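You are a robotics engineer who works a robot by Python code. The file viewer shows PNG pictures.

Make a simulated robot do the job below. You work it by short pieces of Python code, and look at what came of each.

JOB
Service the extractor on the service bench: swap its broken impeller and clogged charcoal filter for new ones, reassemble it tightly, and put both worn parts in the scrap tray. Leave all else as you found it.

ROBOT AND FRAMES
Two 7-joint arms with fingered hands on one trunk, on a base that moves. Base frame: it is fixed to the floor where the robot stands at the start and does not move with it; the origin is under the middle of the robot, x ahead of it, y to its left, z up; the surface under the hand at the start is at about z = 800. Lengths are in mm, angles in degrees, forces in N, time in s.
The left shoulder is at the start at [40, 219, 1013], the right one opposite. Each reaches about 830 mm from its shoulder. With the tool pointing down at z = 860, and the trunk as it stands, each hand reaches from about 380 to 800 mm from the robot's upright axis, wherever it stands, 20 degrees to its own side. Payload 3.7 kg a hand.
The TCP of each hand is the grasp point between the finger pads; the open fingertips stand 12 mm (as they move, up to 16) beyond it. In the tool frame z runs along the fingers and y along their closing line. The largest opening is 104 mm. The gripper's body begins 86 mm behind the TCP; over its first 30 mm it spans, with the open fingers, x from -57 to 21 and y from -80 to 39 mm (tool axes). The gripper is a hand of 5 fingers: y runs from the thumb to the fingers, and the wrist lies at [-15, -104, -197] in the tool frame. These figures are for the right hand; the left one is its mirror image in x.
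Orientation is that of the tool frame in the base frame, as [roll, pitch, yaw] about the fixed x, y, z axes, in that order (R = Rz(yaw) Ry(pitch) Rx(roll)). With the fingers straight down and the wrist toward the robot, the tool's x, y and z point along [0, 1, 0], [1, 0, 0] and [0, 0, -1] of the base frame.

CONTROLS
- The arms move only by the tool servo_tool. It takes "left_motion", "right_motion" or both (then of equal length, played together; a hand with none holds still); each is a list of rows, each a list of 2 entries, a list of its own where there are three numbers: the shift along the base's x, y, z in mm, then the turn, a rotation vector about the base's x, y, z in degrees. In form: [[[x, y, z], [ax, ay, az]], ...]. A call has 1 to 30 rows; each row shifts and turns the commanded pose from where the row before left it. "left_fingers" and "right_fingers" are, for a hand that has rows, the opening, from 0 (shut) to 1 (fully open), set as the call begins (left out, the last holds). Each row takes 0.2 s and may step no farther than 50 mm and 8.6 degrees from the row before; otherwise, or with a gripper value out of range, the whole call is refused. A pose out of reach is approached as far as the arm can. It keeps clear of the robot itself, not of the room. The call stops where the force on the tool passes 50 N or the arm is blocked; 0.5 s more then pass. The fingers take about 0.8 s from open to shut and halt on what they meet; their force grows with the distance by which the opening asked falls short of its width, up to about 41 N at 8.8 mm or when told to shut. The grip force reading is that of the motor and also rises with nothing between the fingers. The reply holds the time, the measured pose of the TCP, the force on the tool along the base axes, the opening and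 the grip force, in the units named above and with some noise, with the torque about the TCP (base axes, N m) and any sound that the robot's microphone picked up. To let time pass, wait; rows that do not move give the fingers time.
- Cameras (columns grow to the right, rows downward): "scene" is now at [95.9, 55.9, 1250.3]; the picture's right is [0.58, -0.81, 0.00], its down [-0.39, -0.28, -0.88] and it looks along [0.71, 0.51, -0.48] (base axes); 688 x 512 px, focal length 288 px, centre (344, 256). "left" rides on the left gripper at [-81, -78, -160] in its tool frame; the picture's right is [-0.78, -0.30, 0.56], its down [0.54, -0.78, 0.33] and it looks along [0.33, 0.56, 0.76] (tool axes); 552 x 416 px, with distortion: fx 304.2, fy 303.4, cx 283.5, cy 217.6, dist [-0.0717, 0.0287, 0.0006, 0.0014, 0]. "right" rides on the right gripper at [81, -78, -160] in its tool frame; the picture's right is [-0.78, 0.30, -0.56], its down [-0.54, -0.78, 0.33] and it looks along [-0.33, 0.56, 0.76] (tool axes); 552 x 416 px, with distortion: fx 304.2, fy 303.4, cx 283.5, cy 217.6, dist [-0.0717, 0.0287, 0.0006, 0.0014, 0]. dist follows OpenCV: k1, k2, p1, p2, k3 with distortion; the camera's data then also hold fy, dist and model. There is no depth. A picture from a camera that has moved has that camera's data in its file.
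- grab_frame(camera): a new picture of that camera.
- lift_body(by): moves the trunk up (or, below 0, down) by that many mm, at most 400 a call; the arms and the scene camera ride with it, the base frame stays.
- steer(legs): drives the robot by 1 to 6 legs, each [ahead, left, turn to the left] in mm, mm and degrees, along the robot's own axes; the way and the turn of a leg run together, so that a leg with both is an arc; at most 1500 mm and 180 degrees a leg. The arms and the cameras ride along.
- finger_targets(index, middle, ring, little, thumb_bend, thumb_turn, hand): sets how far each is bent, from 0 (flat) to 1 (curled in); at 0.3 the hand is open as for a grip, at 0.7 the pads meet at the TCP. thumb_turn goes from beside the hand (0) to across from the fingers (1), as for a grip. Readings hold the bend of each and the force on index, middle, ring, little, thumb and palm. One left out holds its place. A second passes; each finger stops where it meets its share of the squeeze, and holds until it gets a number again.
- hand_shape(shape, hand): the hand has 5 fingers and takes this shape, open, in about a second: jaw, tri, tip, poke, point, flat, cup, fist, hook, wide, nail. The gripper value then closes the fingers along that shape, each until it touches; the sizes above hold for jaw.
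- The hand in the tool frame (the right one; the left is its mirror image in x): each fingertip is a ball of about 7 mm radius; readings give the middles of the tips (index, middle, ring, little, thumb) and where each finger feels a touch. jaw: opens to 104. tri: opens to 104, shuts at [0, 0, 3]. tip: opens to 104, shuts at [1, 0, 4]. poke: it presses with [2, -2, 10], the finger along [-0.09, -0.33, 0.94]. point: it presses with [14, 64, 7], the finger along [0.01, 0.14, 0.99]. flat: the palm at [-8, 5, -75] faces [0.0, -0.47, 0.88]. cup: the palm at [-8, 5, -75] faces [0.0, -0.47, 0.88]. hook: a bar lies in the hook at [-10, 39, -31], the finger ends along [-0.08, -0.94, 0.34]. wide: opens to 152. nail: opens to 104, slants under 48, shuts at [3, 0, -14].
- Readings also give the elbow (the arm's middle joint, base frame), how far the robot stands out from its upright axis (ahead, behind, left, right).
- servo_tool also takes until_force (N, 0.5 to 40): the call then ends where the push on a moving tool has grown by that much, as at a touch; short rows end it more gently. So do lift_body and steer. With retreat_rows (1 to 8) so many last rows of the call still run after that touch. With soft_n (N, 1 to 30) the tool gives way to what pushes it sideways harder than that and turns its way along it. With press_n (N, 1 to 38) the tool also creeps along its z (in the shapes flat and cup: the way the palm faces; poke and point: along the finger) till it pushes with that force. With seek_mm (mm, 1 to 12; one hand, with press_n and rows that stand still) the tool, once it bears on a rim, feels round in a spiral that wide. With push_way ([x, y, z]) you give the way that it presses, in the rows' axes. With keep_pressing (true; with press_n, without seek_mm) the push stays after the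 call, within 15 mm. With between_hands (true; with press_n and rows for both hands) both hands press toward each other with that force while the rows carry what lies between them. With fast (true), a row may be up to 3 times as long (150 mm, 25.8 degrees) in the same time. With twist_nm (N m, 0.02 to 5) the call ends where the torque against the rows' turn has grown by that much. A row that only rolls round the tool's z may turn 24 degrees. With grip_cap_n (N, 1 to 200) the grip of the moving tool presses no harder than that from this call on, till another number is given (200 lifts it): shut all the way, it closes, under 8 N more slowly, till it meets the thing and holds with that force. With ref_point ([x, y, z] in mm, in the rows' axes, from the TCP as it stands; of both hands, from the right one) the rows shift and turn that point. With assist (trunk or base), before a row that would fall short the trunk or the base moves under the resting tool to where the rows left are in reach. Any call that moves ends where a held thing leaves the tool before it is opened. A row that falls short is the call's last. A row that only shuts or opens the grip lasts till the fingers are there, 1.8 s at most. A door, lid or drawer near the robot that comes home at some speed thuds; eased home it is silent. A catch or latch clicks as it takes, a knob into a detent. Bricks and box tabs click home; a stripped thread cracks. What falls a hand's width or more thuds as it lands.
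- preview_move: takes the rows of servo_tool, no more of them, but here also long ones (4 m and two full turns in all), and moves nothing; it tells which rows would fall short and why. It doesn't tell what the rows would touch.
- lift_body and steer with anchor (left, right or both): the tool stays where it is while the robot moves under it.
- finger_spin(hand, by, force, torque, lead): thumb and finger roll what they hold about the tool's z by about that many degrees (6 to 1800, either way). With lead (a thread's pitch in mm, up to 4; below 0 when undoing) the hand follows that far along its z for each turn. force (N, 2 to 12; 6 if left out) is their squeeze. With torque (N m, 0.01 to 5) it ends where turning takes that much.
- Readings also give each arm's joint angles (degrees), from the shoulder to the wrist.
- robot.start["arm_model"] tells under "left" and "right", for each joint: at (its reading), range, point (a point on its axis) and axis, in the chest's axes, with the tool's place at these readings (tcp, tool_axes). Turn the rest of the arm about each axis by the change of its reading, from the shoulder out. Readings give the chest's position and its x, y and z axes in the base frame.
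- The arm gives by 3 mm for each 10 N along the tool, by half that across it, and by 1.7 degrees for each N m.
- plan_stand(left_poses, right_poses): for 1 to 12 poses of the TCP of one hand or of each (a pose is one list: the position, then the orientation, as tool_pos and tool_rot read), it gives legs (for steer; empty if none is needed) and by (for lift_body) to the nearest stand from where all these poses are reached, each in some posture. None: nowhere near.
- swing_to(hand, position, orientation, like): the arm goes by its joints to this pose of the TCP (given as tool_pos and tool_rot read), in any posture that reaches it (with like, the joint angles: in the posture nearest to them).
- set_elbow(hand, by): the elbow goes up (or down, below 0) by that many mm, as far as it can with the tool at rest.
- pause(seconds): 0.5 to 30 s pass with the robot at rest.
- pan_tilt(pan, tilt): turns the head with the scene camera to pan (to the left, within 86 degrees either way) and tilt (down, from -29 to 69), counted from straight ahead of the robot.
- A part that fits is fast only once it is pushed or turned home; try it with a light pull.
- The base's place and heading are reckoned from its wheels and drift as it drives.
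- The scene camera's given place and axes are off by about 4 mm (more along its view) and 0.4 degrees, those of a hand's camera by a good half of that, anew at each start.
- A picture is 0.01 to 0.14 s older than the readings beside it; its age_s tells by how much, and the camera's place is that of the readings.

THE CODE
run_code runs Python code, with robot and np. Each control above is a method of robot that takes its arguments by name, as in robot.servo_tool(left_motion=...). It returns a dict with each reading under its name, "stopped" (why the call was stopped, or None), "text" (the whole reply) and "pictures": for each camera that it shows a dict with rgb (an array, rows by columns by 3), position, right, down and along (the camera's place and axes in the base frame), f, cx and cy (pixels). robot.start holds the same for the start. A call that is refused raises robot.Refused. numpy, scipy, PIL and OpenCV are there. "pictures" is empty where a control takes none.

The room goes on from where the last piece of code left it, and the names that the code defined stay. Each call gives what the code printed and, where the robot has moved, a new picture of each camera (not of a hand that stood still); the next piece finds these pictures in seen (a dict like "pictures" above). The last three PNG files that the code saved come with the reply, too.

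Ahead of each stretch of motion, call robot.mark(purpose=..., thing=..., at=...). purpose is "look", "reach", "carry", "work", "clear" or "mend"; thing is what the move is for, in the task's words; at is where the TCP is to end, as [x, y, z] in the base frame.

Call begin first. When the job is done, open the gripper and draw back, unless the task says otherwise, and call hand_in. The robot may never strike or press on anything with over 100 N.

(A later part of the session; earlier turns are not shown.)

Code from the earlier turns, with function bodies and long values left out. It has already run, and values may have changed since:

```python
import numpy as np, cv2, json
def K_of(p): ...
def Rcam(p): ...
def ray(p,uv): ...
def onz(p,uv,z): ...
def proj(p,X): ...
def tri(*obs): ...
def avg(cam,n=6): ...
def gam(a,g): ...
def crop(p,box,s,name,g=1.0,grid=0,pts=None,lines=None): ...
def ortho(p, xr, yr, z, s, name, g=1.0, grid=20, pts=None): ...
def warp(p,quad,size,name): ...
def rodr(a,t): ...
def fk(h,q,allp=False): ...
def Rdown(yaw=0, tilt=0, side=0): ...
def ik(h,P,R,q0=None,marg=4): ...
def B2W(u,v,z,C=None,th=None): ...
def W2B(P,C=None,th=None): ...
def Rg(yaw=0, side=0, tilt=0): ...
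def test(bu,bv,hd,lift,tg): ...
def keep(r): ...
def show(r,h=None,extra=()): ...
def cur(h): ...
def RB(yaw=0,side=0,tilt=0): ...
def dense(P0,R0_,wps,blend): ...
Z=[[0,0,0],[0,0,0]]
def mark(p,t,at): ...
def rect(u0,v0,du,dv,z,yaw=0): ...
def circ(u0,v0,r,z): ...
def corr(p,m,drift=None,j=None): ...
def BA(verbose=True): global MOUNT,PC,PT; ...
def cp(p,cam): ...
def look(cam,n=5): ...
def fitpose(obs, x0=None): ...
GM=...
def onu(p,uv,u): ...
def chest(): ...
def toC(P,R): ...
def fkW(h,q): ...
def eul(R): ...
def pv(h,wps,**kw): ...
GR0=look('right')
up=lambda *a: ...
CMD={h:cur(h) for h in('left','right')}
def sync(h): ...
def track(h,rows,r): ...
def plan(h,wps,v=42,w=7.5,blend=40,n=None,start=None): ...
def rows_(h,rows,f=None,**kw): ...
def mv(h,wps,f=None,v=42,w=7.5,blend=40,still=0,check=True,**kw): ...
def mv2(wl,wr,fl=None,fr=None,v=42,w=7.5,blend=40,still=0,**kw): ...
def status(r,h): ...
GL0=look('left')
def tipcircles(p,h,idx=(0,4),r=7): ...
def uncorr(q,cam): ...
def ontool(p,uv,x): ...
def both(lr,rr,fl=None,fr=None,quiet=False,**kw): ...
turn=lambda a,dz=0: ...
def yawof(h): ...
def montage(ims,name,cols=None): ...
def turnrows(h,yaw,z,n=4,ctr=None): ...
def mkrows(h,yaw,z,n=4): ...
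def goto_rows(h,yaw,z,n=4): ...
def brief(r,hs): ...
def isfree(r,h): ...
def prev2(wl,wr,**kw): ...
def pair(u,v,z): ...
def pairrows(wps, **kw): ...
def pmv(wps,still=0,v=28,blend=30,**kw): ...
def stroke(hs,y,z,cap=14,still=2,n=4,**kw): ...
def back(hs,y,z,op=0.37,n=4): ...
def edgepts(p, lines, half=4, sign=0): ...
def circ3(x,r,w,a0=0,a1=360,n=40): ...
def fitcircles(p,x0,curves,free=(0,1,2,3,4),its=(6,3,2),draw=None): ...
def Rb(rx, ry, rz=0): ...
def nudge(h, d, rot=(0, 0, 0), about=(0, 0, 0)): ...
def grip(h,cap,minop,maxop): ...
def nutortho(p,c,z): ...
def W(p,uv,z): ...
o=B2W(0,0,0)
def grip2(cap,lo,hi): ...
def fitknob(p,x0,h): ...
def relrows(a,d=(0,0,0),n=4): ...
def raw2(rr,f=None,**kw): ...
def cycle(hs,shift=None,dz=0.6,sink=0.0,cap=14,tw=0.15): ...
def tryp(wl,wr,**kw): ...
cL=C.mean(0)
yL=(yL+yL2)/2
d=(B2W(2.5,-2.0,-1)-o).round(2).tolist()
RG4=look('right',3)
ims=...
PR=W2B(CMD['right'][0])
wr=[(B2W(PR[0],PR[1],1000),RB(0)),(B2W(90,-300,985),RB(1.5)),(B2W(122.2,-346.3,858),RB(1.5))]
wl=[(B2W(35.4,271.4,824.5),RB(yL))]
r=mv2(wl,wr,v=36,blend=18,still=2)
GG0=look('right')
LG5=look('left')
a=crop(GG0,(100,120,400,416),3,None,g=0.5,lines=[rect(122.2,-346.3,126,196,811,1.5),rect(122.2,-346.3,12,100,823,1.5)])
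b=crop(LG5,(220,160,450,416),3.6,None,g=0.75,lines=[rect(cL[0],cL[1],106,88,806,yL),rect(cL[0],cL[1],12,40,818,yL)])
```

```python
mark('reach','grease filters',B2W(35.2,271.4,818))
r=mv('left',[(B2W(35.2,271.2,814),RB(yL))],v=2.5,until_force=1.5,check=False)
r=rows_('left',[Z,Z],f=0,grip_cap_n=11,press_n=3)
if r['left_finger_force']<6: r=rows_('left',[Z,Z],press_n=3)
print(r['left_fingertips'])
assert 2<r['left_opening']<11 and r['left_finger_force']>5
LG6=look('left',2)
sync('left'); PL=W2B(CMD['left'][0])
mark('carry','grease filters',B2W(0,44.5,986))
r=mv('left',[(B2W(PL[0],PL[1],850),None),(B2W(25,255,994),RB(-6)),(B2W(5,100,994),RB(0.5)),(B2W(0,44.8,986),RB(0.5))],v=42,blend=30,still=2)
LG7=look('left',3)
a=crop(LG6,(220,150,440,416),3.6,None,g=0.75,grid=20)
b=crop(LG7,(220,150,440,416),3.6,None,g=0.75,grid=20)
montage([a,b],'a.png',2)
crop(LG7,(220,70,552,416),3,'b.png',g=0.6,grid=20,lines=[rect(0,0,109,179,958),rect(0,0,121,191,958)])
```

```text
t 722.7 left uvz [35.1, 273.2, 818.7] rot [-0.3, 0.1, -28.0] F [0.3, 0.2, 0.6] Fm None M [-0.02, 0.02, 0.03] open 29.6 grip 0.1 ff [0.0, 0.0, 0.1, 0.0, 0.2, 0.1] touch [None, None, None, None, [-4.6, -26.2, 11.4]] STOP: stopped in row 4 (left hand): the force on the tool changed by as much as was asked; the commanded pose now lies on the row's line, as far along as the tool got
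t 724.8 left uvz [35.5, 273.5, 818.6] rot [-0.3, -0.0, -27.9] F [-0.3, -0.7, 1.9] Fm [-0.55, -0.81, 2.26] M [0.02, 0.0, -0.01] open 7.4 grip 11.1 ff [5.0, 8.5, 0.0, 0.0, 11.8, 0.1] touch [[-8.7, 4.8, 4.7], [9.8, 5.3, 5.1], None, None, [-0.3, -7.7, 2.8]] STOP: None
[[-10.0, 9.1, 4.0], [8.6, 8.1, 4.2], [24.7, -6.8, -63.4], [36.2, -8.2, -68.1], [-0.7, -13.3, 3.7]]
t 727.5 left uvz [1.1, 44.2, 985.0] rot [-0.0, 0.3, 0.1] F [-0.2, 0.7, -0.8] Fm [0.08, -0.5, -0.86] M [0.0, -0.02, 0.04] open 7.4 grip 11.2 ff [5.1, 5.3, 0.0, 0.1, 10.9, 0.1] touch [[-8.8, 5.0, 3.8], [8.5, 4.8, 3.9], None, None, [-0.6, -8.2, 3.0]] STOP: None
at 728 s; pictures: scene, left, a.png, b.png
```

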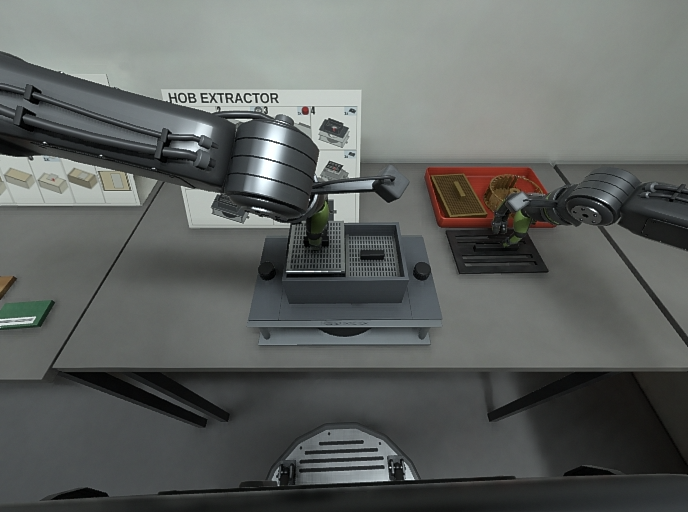

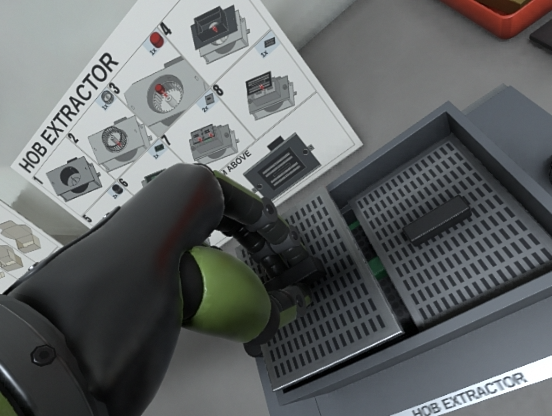

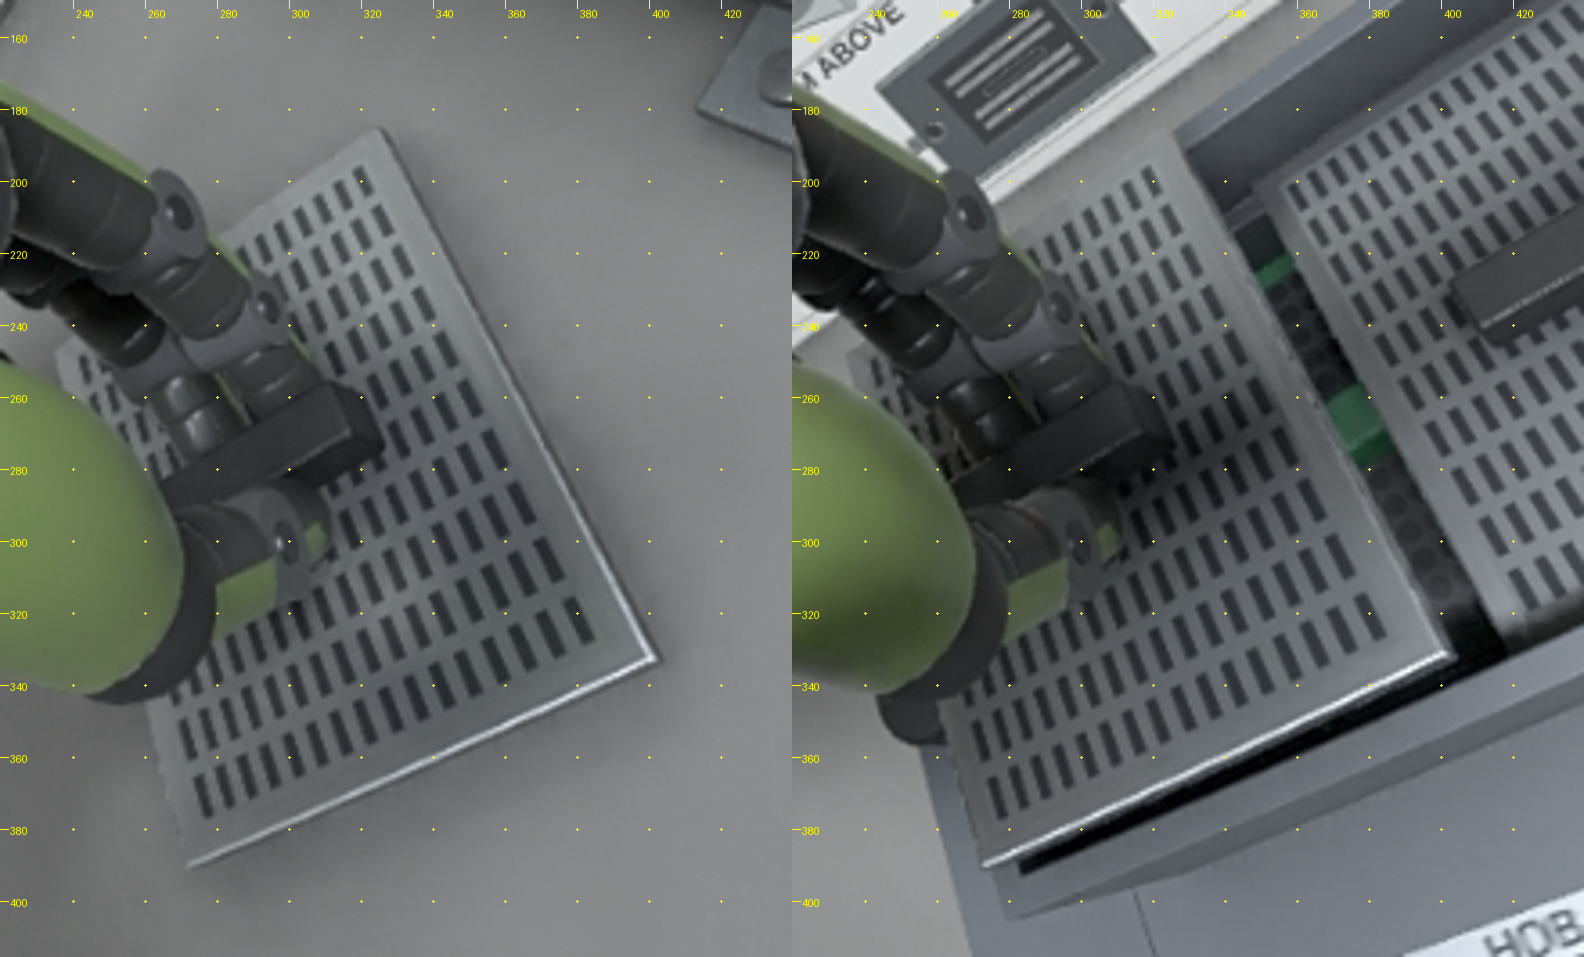

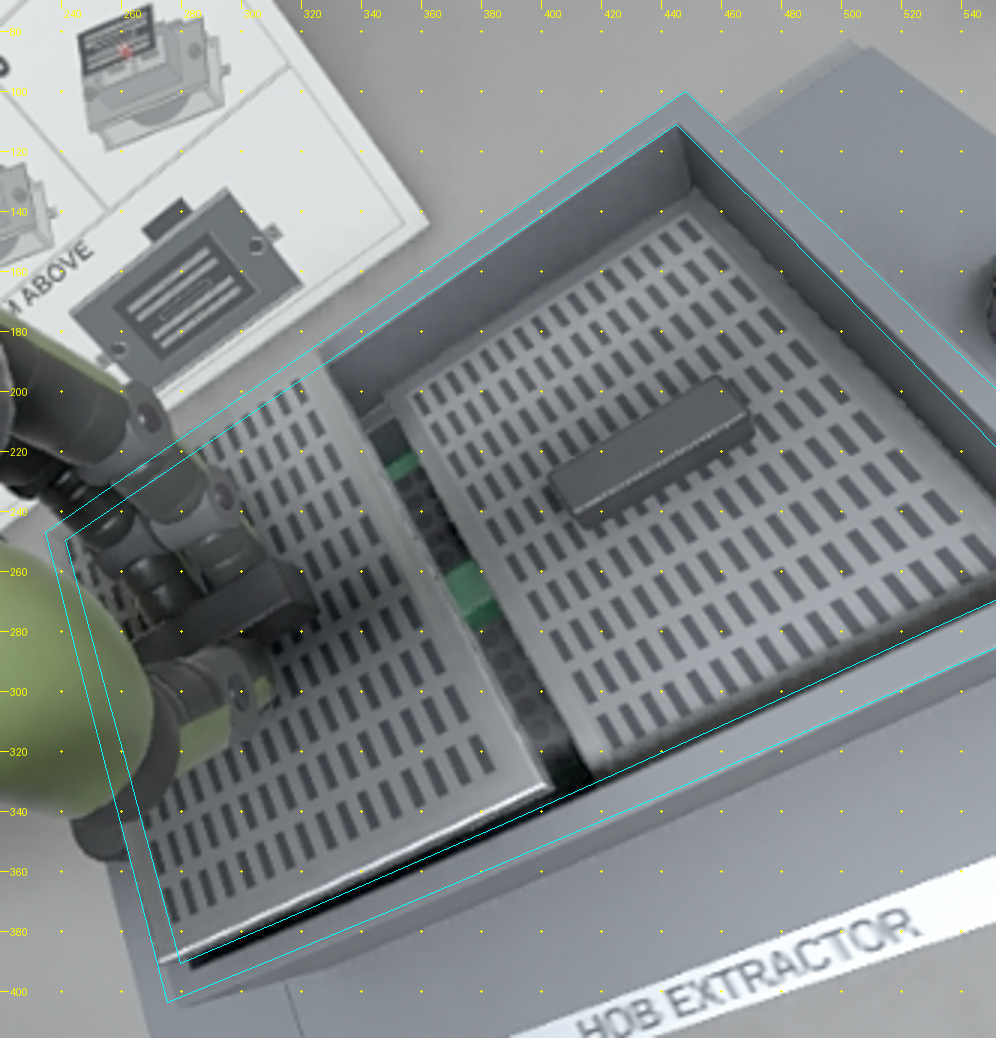

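```python
c1=[(324.8,184.8),(402.3,332.5),(271.5,390.5),(235,246.5)]
c2=[(324.3,185),(402.5,331.5),(272,390.3),(234.5,247)]
M=np.array([W(LG6,c,806) for c in c1]); print(M.round(1).tolist(),M.mean(0))
print('size',np.linalg.norm(M[0]-M[1]),np.linalg.norm(M[3]-M[2]),np.linalg.norm(M[1]-M[2]),np.linalg.norm(M[0]-M[3]))
for sz in ((105.3,85.8),(106,87),(107,88)):
    mm=[(sz[0]/2,-sz[1]/2,0),(-sz[0]/2,-sz[1]/2,0),(-sz[0]/2,sz[1]/2,0),(sz[0]/2,sz[1]/2,0)]
    fitpose([(LG7,m,np.array(c)) for m,c in zip(mm,c2)],x0=[0,44,972,0,0,0])
print('plane',np.array([W(LG7,c,985-12.6) for c in c2]).round(1).tolist())
print('box',[np.round(W(LG7,c,958),1).tolist() for c in [(445,110.7),(282.3,392.5),(417.5,331),(279,404.5),(448,100)]])
print('other',[np.round(W(LG7,c,937),1).tolist() for c in [(348,200.5),(417,326)]])
a=crop(GL0,(240,165,420,400),4,None,g=0.6,grid=10); b=crop(LG7,(240,165,420,400),4,None,g=0.6,grid=10)
montage([a,b],'a.png',2)
```

```text
[[61.6, 210.1], [-31.7, 258.9], [9.2, 336.1], [102.3, 286.0]] [ 35.34 272.77]
size 105.2994585409254 105.77664817390733 87.40078967650268 86.1351799782457
pose [ -1.1  42.5 971.1   1.3   0.7   0.8] rms 0.2
pose [ -0.5  43.3 969.4   1.    0.4   0.7] rms 0.24
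pose [  0.2  44.2 967.7   0.9   0.3   0.7] rms 0.27
plane [[50.0, -0.1], [-53.5, -1.6], [-54.2, 84.9], [50.1, 85.3]]
box [[54.8, -89.7], [-56.1, 88.1], [-54.6, -6.0], [-61.8, 93.0], [60.5, -95.4]]
other [[50.9, -3.3], [-49.8, -3.6]]
at 728 s; pictures: a.png
```

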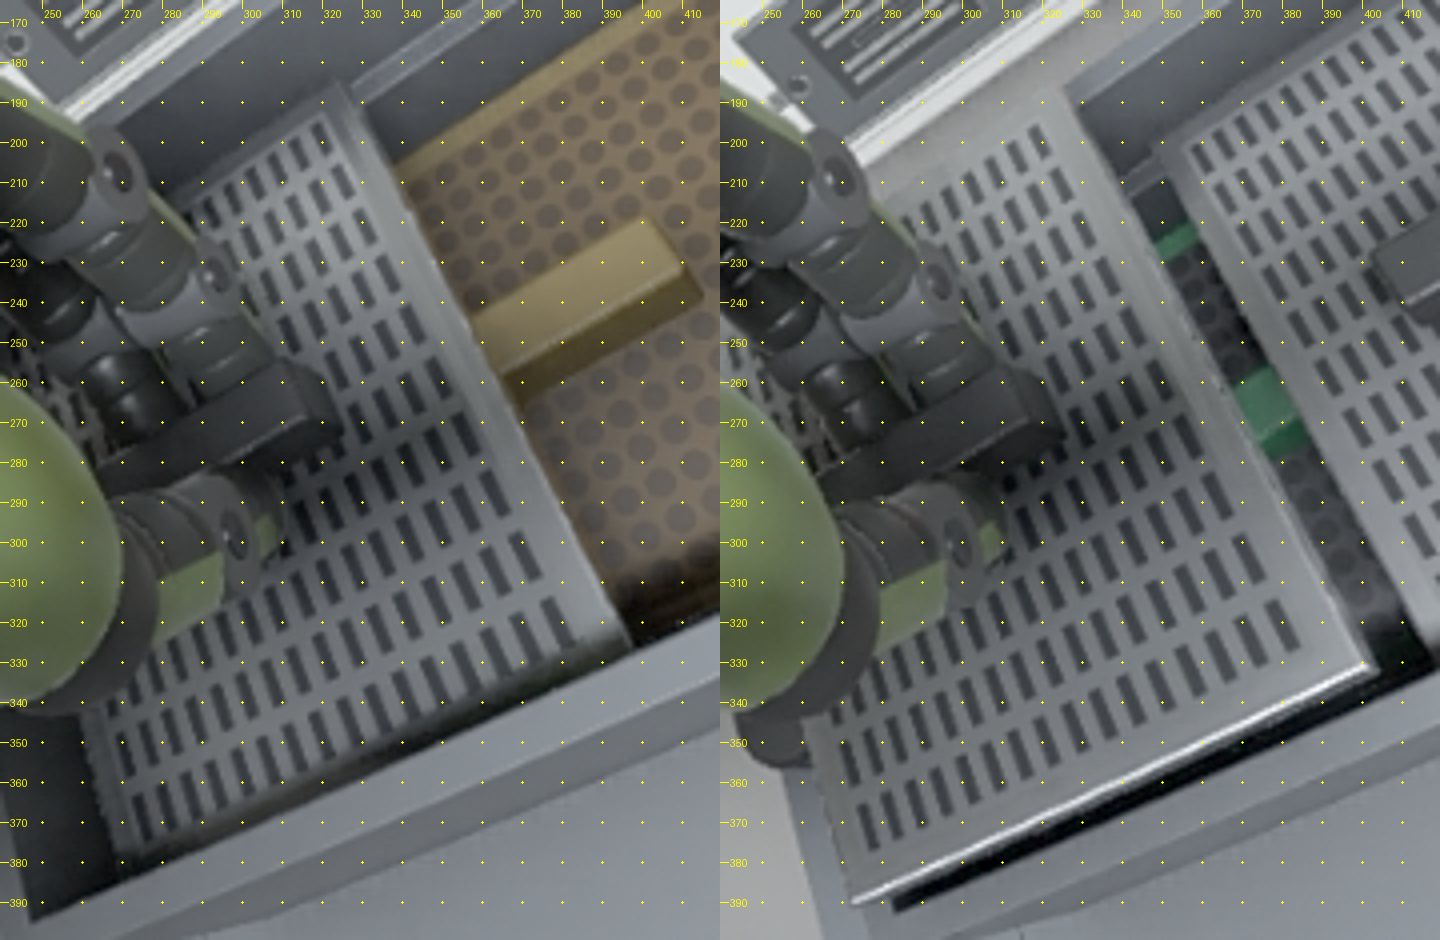

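```python
mark('carry','grease filters',B2W(1,44.3,950))
r=rows_('left',up(-3,-3,-4,-5,-5,-5,-5,-3,-3,-3),until_force=2)
LG8=look('left',3)
crop(LG8,(220,50,552,416),3,'a.png',g=0.6,grid=20)
```

```text
t 730.2 left uvz [0.9, 43.0, 949.4] rot [-0.0, 0.3, 0.1] F [-0.2, -0.7, 0.6] Fm None M [-0.01, 0.0, -0.01] open 7.6 grip 10.8 ff [5.8, 5.5, 0.0, 0.0, 11.4, 0.0] touch [[-9.0, 4.7, 4.3], [8.5, 3.8, 4.1], None, None, [-0.2, -7.7, 3.4]] STOP: stopped in row 10 (left hand): the force on the tool changed by as much as was asked; the commanded pose now lies on the row's line, as far along as the tool got
at 730 s; pictures: scene, left, a.png
```

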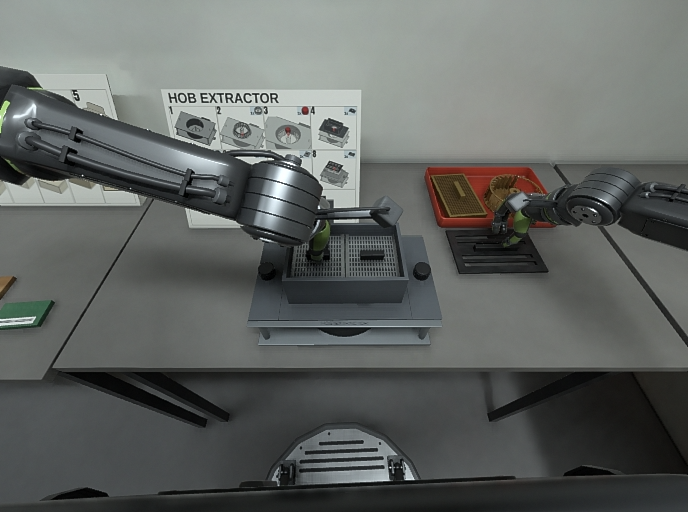

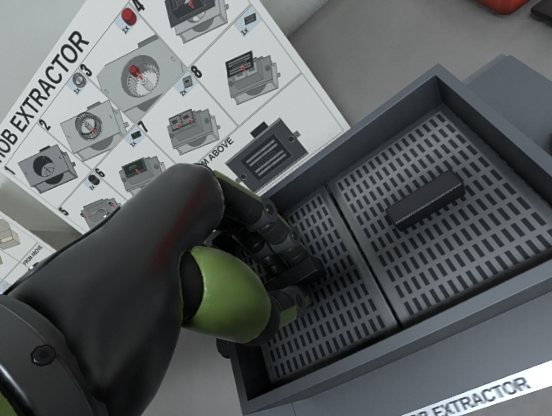

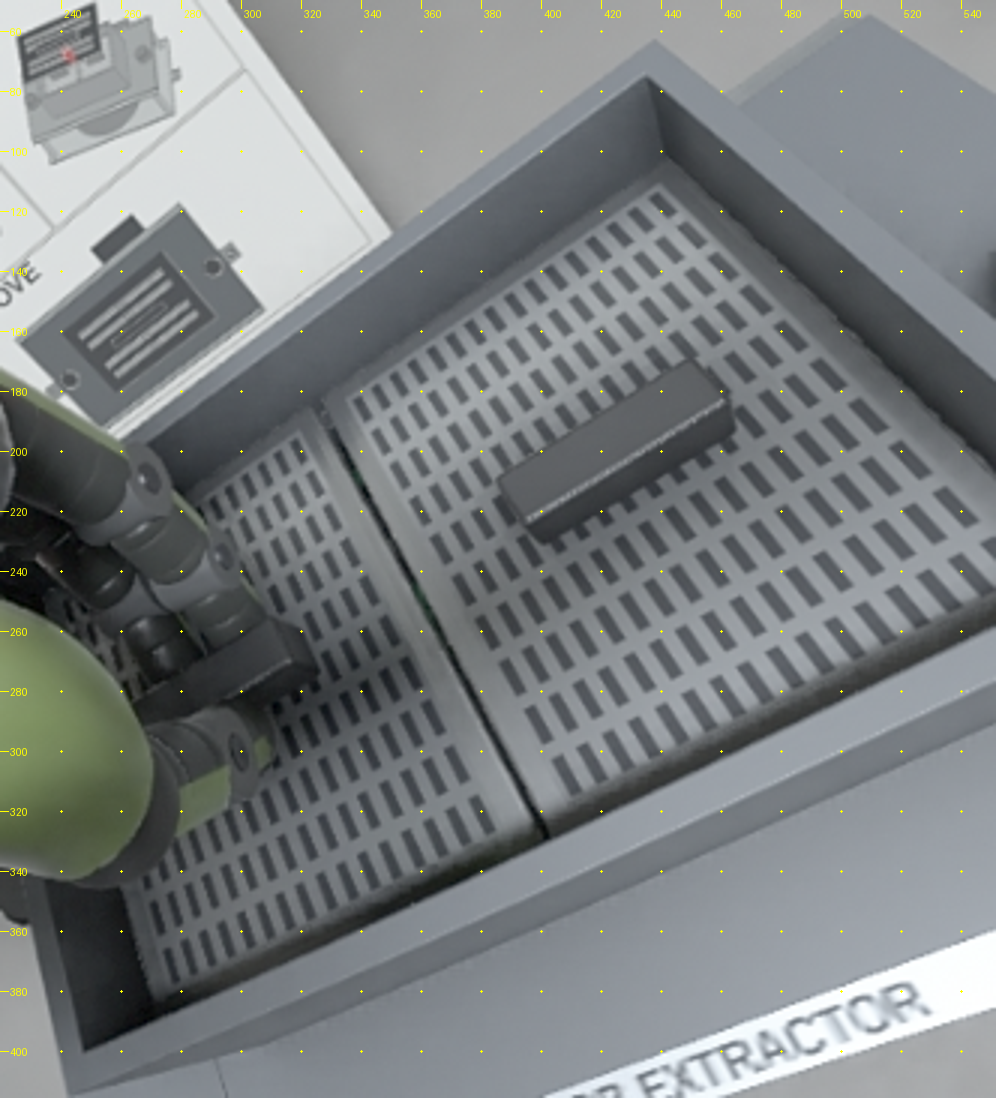

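```python
mark('work','grease filters',B2W(1,43.5,948))
r=rows_('left',up(-1.2,-1.2,-1.2),until_force=5)
mark('clear','grease filters',B2W(0,310,1005))
r=rows_('left',[[[0,0,1],[0,0,0]],Z,Z],f=0.22)
assert r['left_opening']>15 and not r['stopped']
PL=W2B(CMD['left'][0])
wl=[(B2W(PL[0],PL[1],1005),RB(0)),(B2W(10,310,1005),RB(0))]
wr=[(B2W(122.0,-346.2,829),RB(1.5))]
r=mv2(wl,wr,fr=0.21,v=36,blend=18,still=1)
assert not r['stopped']
mark('reach','grille',B2W(122,-346.2,823))
r=mv('right',[(B2W(122.0,-346.2,819),RB(1.5))],v=2.5,until_force=1.5,check=False)
GG1=look('right'); S22=look('scene')
a=crop(GG1,(40,100,400,416),3,None,g=0.5,lines=[rect(122.2,-346.3,126,196,811,1.5),rect(122.2,-346.3,12,100,823,1.5)])
b=crop(S22,(260,205,430,320),5,None,g=0.7)
montage([a],'a.png',1); b.save('b.png'); print(r['right_fingertips'])
```

```text
t 731.6 left uvz [1.2, 43.0, 949.4] rot [-0.0, 0.3, 0.1] F [0.2, 0.7, -0.2] Fm None M [-0.01, -0.02, 0.01] open 7.6 grip 10.5 ff [6.0, 5.8, 0.1, 0.0, 11.5, 0.0] touch [[-9.2, 5.1, 5.1], [8.7, 3.2, 4.4], None, None, [-0.3, -8.0, 2.9]] STOP: stopped in row 3 (left hand): the force on the tool changed by as much as was asked; the commanded pose now lies on the row's line, as far along as the tool got
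t 732.6 left uvz [1.1, 42.9, 949.7] rot [-0.0, 0.3, 0.0] F [0.1, -0.8, -0.4] Fm [-0.09, 0.14, -0.15] M [0.0, 0.02, 0.01] open 22.6 grip 0.1 ff [0.0, 0.1, 0.1, 0.0, 0.0, 0.0] touch None STOP: None
t 735.0 left uvz [10.6, 310.0, 1004.0] rot [-0.1, -0.1, -0.0] F [-0.8, -0.2, -0.3] Fm None M [-0.01, 0.01, 0.01] open 22.9 grip 0.1 ff [0.1, 0.0, 0.0, 0.1, 0.0, 0.0] touch None STOP: None
t 735.0 right uvz [124.7, -347.0, 829.6] rot [0.3, -0.2, 1.0] F [0.2, 0.4, -0.2] Fm None M [-0.01, -0.03, 0.01] open 23.4 grip 0.1 ff [0.0, 0.1, 0.0, 0.0, 0.0, 0.1] touch None STOP: None
t 736.9 right uvz [122.1, -347.3, 820.8] rot [0.3, -0.1, 1.0] F [-0.3, 0.5, 1.1] Fm None M [0.05, 0.0, -0.02] open 21.2 grip 0.1 ff [0.0, 0.6, 0.1, 0.0, 0.8, 0.0] touch [None, [-8.0, 14.0, 9.1], None, None, [-0.5, -14.7, 9.4]] STOP: stopped in row 6 (right hand): the force on the tool changed by as much as was asked; the commanded pose now lies on the row's line, as far along as the tool got
[[8.3, 18.7, 4.3], [-8.1, 18.2, 3.3], [-25.4, -7.1, -54.7], [-36.1, -8.6, -61.9], [-0.3, -19.1, 3.5]]
at 737 s; pictures: scene, right, left, a.png, b.png
```

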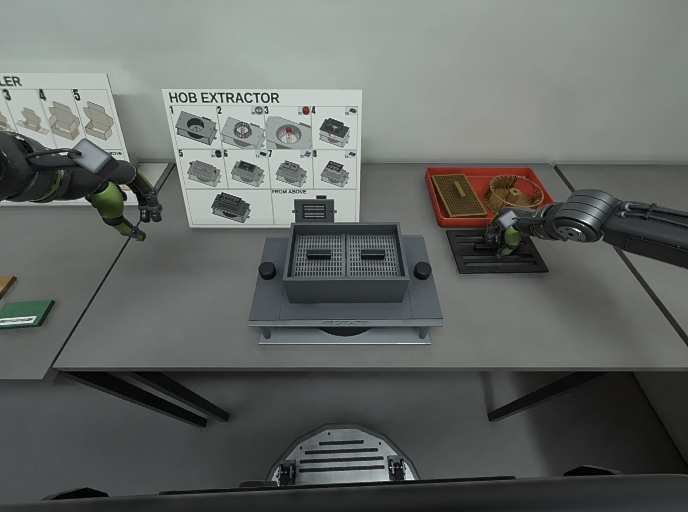

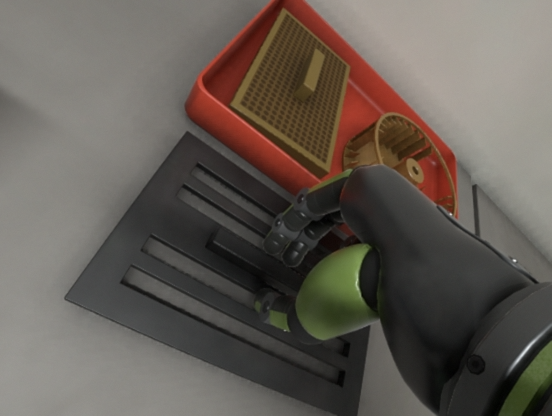

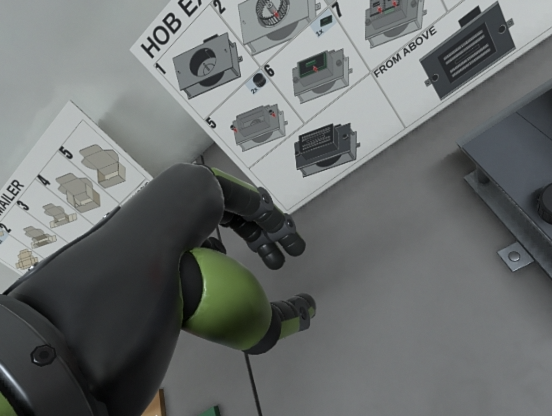

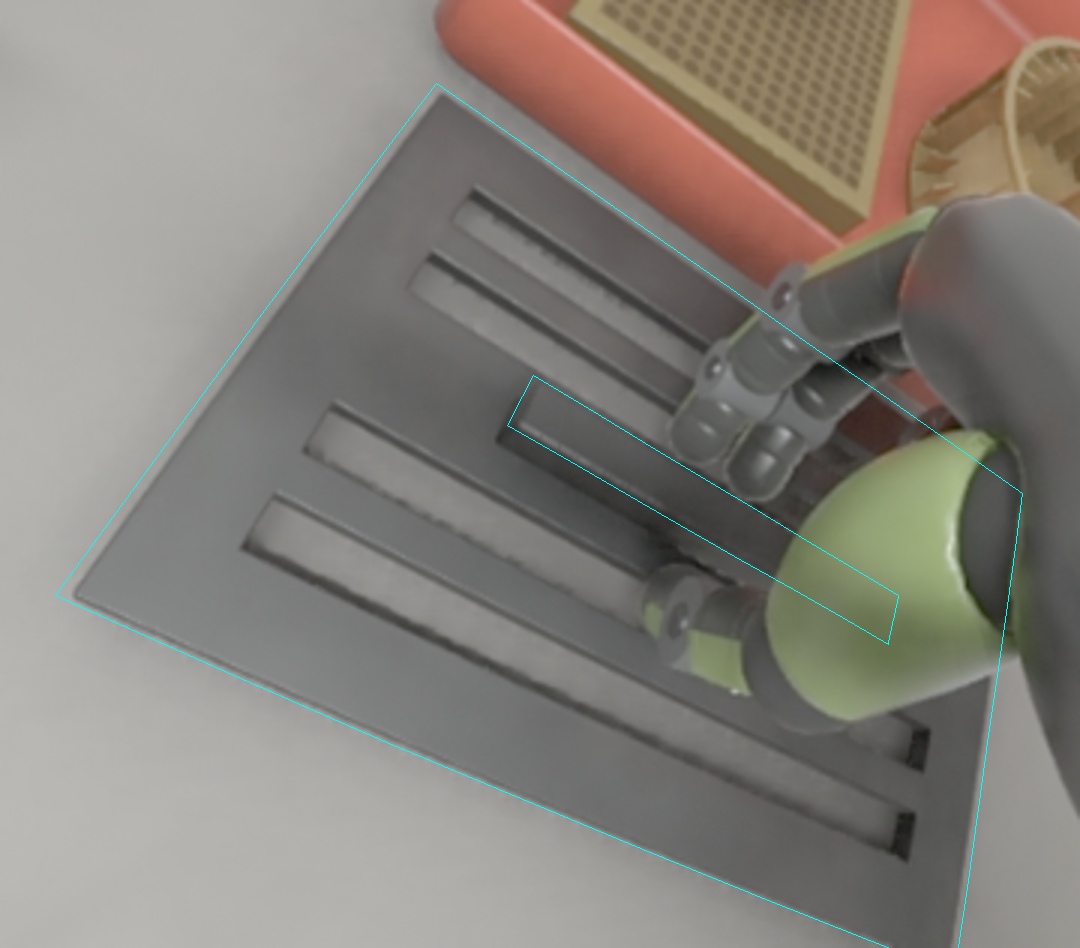

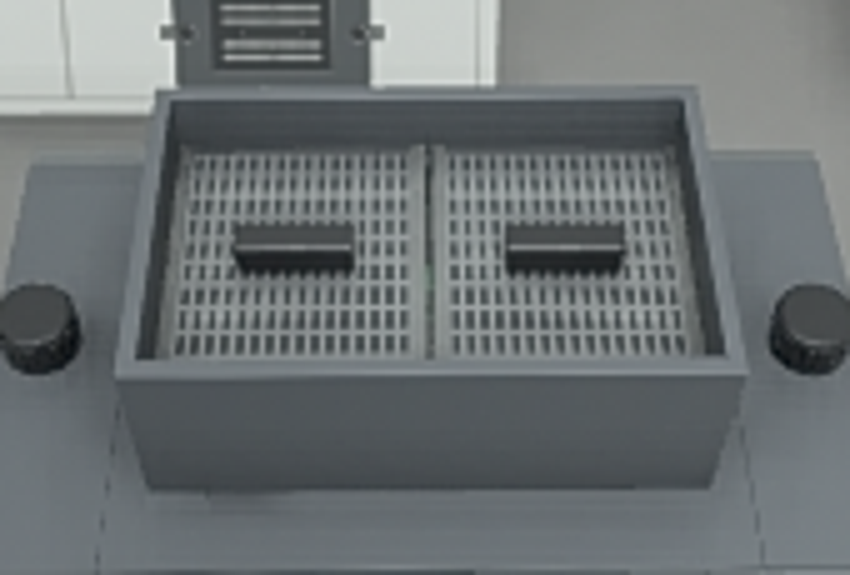

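```python
r=rows_('right',[[[0,0,2.0],[0,0,0.3]]])
r=rows_('right',[Z,Z],f=0,grip_cap_n=16,press_n=2)
if r['right_finger_force']<9: r=rows_('right',[Z,Z],press_n=2)
print(r['right_fingertips'])
assert 3<r['right_opening']<11 and r['right_finger_force']>8
GG2=look('right',2); PG2=W2B(cur('right')[0])
sync('right'); PR=W2B(CMD['right'][0])
mark('carry','grille',B2W(0.5,0,992))
r=mv('right',[(B2W(PR[0]-2,PR[1],868),None),(B2W(50,-300,1000),RB(0.8)),(B2W(8,-80,1000),RB(0.5)),(B2W(0.8,-0.5,992),RB(0.5))],v=42,blend=30,still=2)
GG3=look('right',3); S23=look('scene',3)
a=crop(GG2,(40,100,400,416),2.6,None,g=0.5,grid=20)
b=crop(GG3,(40,100,400,416),2.6,None,g=0.5,grid=20,lines=[rect(0,0,121,191,958)])
montage([a,b],'a.png',2)
crop(S23,(260,195,430,320),7,'b.png',g=0.6,grid=10,lines=[rect(0,0,121,191,958)])
print(GM)
```

```text
t 737.5 right uvz [122.9, -347.1, 822.6] rot [0.4, -0.1, 1.5] F [-0.5, 0.5, -0.9] Fm None M [-0.04, 0.04, -0.01] open 22.6 grip 0.2 ff [0.0, 0.1, 0.0, 0.0, 0.0, 0.1] touch None STOP: None
t 739.2 right uvz [122.3, -345.7, 822.5] rot [0.4, -0.2, 1.3] F [1.3, 1.9, 2.4] Fm [1.25, 1.01, 2.13] M [0.04, -0.07, -0.05] open 12.5 grip 16.3 ff [6.9, 7.7, 0.1, 0.0, 13.5, 0.0] touch [[11.9, 13.5, 11.0], [-6.7, 12.6, 11.4], None, None, [-6.6, -16.4, 10.5]] STOP: None
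[[7.9, 11.7, 3.6], [-9.6, 15.3, 3.6], [-24.8, -7.1, -64.0], [-35.4, -9.1, -67.5], [-1.4, -15.1, 2.6]]
Traceback (most recent call last):
  File "code144", line 5, in <module>
    assert 3<r['right_opening']<11 and r['right_finger_force']>8
           ^^^^^^^^^^^^^^^^^^^^^^^^^^^^^^^^^^^^^^^^^^^^^^^^^^^^^
AssertionError
at 739 s; pictures: scene, right
```

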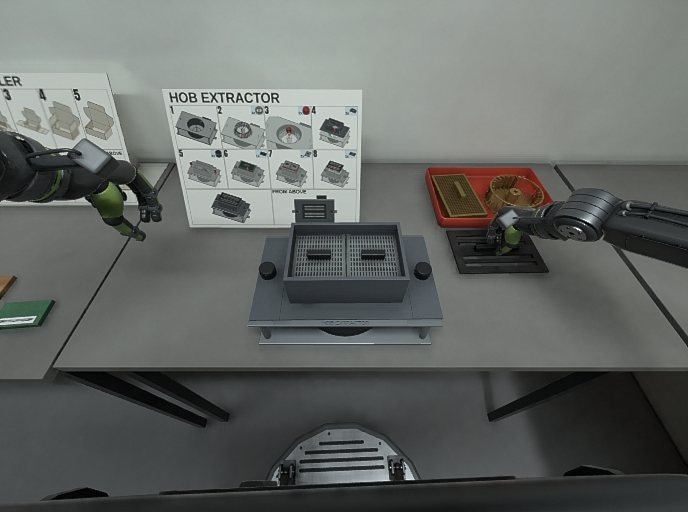

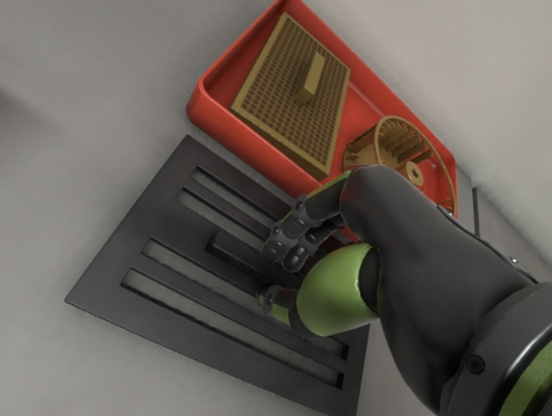

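```python
r=rows_('right',up(1.6)+[Z,Z,Z],f=0,grip_cap_n=16)
print(r['right_fingertips'])
GG2=look('right',2); PG2=W2B(cur('right')[0])
```

```text
t 740.1 right uvz [122.1, -345.9, 822.5] rot [0.3, -0.2, 1.4] F [0.8, 1.3, 1.8] Fm [0.35, 0.35, 0.83] M [0.0, -0.02, -0.05] open 12.5 grip 16.2 ff [6.4, 7.3, 0.1, 0.1, 13.6, 0.0] touch [[12.0, 12.0, 11.2], [-6.4, 13.7, 11.1], None, None, [-6.6, -16.4, 10.1]] STOP: None
[[7.9, 11.7, 3.6], [-9.6, 15.3, 3.6], [-24.3, -5.0, -64.7], [-35.6, -5.8, -70.0], [-1.4, -15.1, 2.6]]
at 740 s; pictures: scene
```

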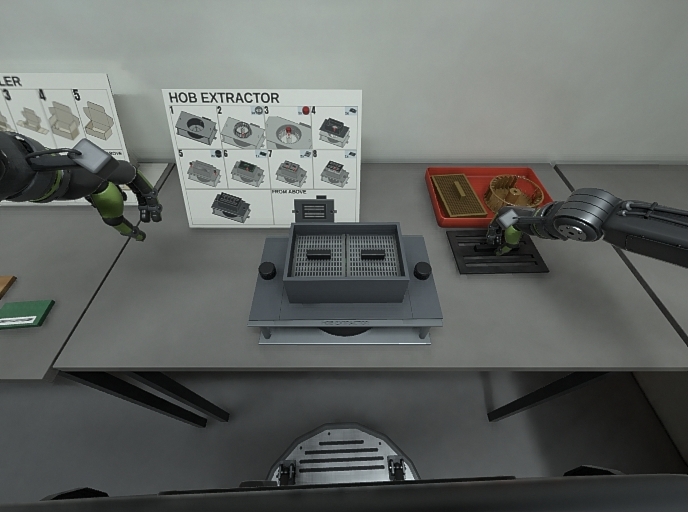

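```python
mark('mend','grille',B2W(122.2,-346.2,824.2))
r=rows_('right',[Z,[[0,0,1.2],[0,0,0]],Z],f=0.17)
z=W2B(cur('right')[0])[2]
if z<823.6 or r['right_touch'] if 'right_touch' in r else z<823.6:
    r=rows_('right',up(0.8)+[Z])
r=rows_('right',[Z],f=0,grip_cap_n=16)
if r['right_finger_force']<9: r=rows_('right',[Z,Z])
print(r['right_fingertips'])
GG2=look('right',2); PG2=W2B(cur('right')[0])
```

```text
t 741.6 right uvz [122.6, -346.6, 825.1] rot [0.3, -0.1, 1.5] F [0.3, -0.1, -0.2] Fm None M [0.01, 0.03, 0.02] open 19.7 grip 0.1 ff [0.1, 0.0, 0.0, 0.0, 0.0, 0.1] touch None STOP: None
t 742.7 right uvz [122.6, -346.5, 825.3] rot [0.3, -0.2, 1.5] F [0.2, 1.1, 1.0] Fm [0.28, -0.14, 0.34] M [-0.02, 0.0, 0.01] open 7.2 grip 15.9 ff [2.6, 3.6, 0.0, 0.0, 5.8, 0.0] touch [[8.1, 4.0, 4.4], [-8.6, 4.0, 4.5], None, None, [0.4, -7.9, 3.1]] STOP: None
[[7.8, 8.9, 3.5], [-9.1, 8.9, 3.3], [-24.9, -7.0, -56.3], [-35.4, -8.1, -61.8], [-0.1, -13.4, 3.2]]
at 743 s; pictures: scene, right
```

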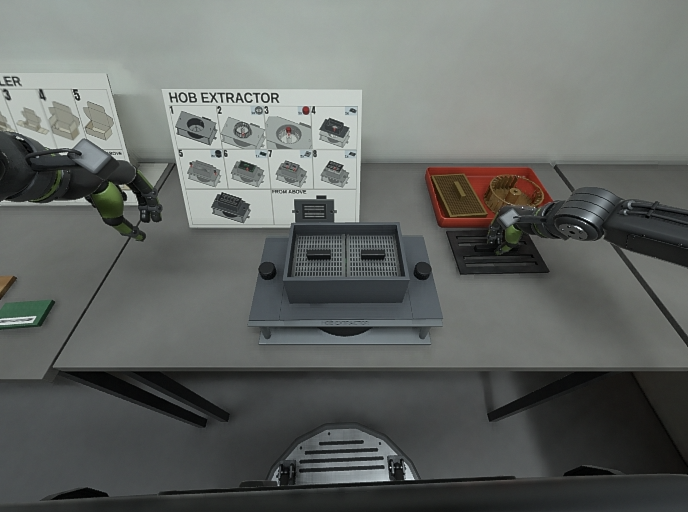

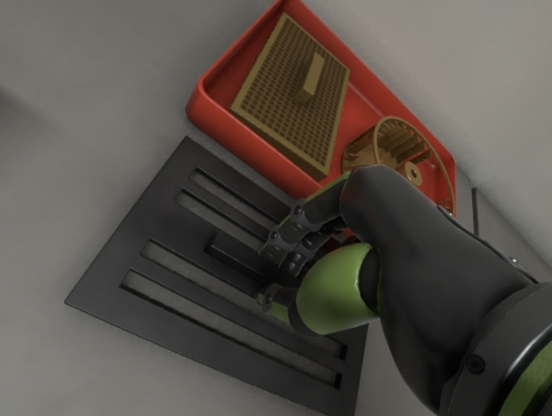

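```python
r=rows_('right',[Z,Z,Z,Z],f=0,grip_cap_n=3,press_n=7)
print(r['right_fingertips'])
r=rows_('right',[Z,Z],f=0,grip_cap_n=16)
print(r['right_fingertips'])
GG2=look('right',2); PG2=W2B(cur('right')[0])
```

```text
t 744.0 right uvz [123.1, -346.3, 824.7] rot [0.3, -0.3, 1.6] F [0.3, 0.2, 7.4] Fm [-0.42, -0.73, 5.81] M [-0.02, 0.07, 0.01] open 8.3 grip 3.4 ff [3.8, 3.3, 0.0, 0.0, 5.6, 0.0] touch [[5.8, 7.3, 8.6], [-9.1, 4.9, 4.8], None, None, [-1.8, -11.7, 6.8]] STOP: None
[[7.8, 8.9, 3.5], [-8.6, 8.9, 3.9], [-24.9, -5.5, -62.8], [-37.0, -7.5, -67.8], [0.0, -15.0, 2.9]]
t 744.7 right uvz [122.7, -346.1, 824.6] rot [0.2, 0.0, 1.7] F [-1.6, -0.1, 7.5] Fm [-0.44, -0.97, 7.06] M [0.0, 0.12, 0.03] open 7.6 grip 16.0 ff [6.6, 9.9, 0.0, 0.1, 17.2, 0.0] touch [[8.4, 4.5, 2.7], [-9.7, 3.9, 5.9], None, None, [0.0, -11.7, 6.6]] STOP: None
[[8.1, 7.3, 3.5], [-9.8, 7.7, 3.9], [-25.0, -5.1, -64.1], [-35.8, -6.5, -70.3], [0.6, -12.9, 3.4]]
at 745 s; pictures: scene
```

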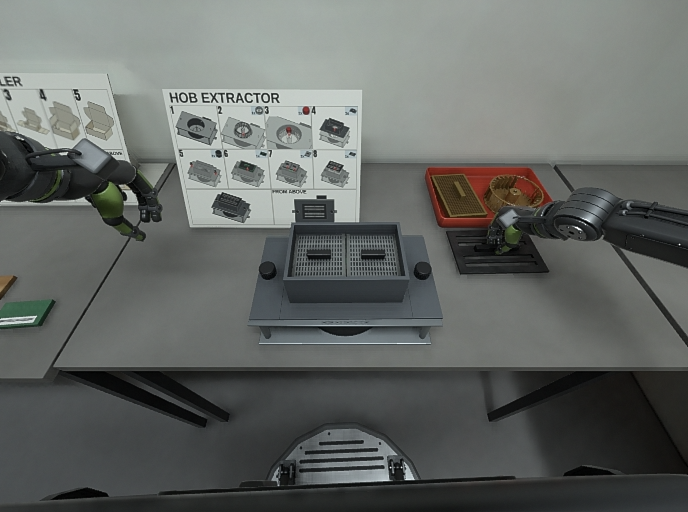

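```python
sync('right'); PR=W2B(CMD['right'][0])
mark('carry','grille',B2W(1,-0.5,992))
r=mv('right',[(B2W(PR[0]-2,PR[1],868),None),(B2W(50,-300,1003),RB(0.8)),(B2W(8,-80,1003),RB(0.5)),(B2W(1.2,-0.5,995),RB(0.5))],v=42,blend=30,still=2)
GG3=look('right',3); S23=look('scene',3)
a=crop(GG2,(40,100,400,416),2.6,None,g=0.5,grid=20)
b=crop(GG3,(40,100,400,416),2.6,None,g=0.5,grid=20,lines=[rect(0,0,121,191,958)])
montage([a,b],'a.png',2)
crop(S23,(260,195,430,320),7,'b.png',g=0.6,grid=10,lines=[rect(0,0,121,191,958)])
print(GM,PG2)
```

```text
t 748.7 right uvz [1.1, -0.7, 990.2] rot [-0.1, 0.1, 0.5] F [0.9, 0.4, -2.5] Fm [-0.03, 0.15, -3.27] M [0.0, 0.01, 0.0] open 6.3 grip 16.1 ff [6.8, 7.3, 0.1, 0.0, 14.4, 0.0] touch [[7.8, 3.6, 2.8], [-8.9, 4.6, 4.2], None, None, [-0.1, -8.5, 2.8]] STOP: None
{'FL': (-63, 98, 0), 'BL': (63, 98, 0), 'FR': (-63, -98, 0), 'BR': (63, -98, 0), 's1': (-45.5, 80, 0), 's2': (-45.5, -80, 0), 's3': (45.5, 80, 0)} [ 122.66 -346.14  824.6 ]
at 749 s; pictures: scene, right, a.png, b.png
```

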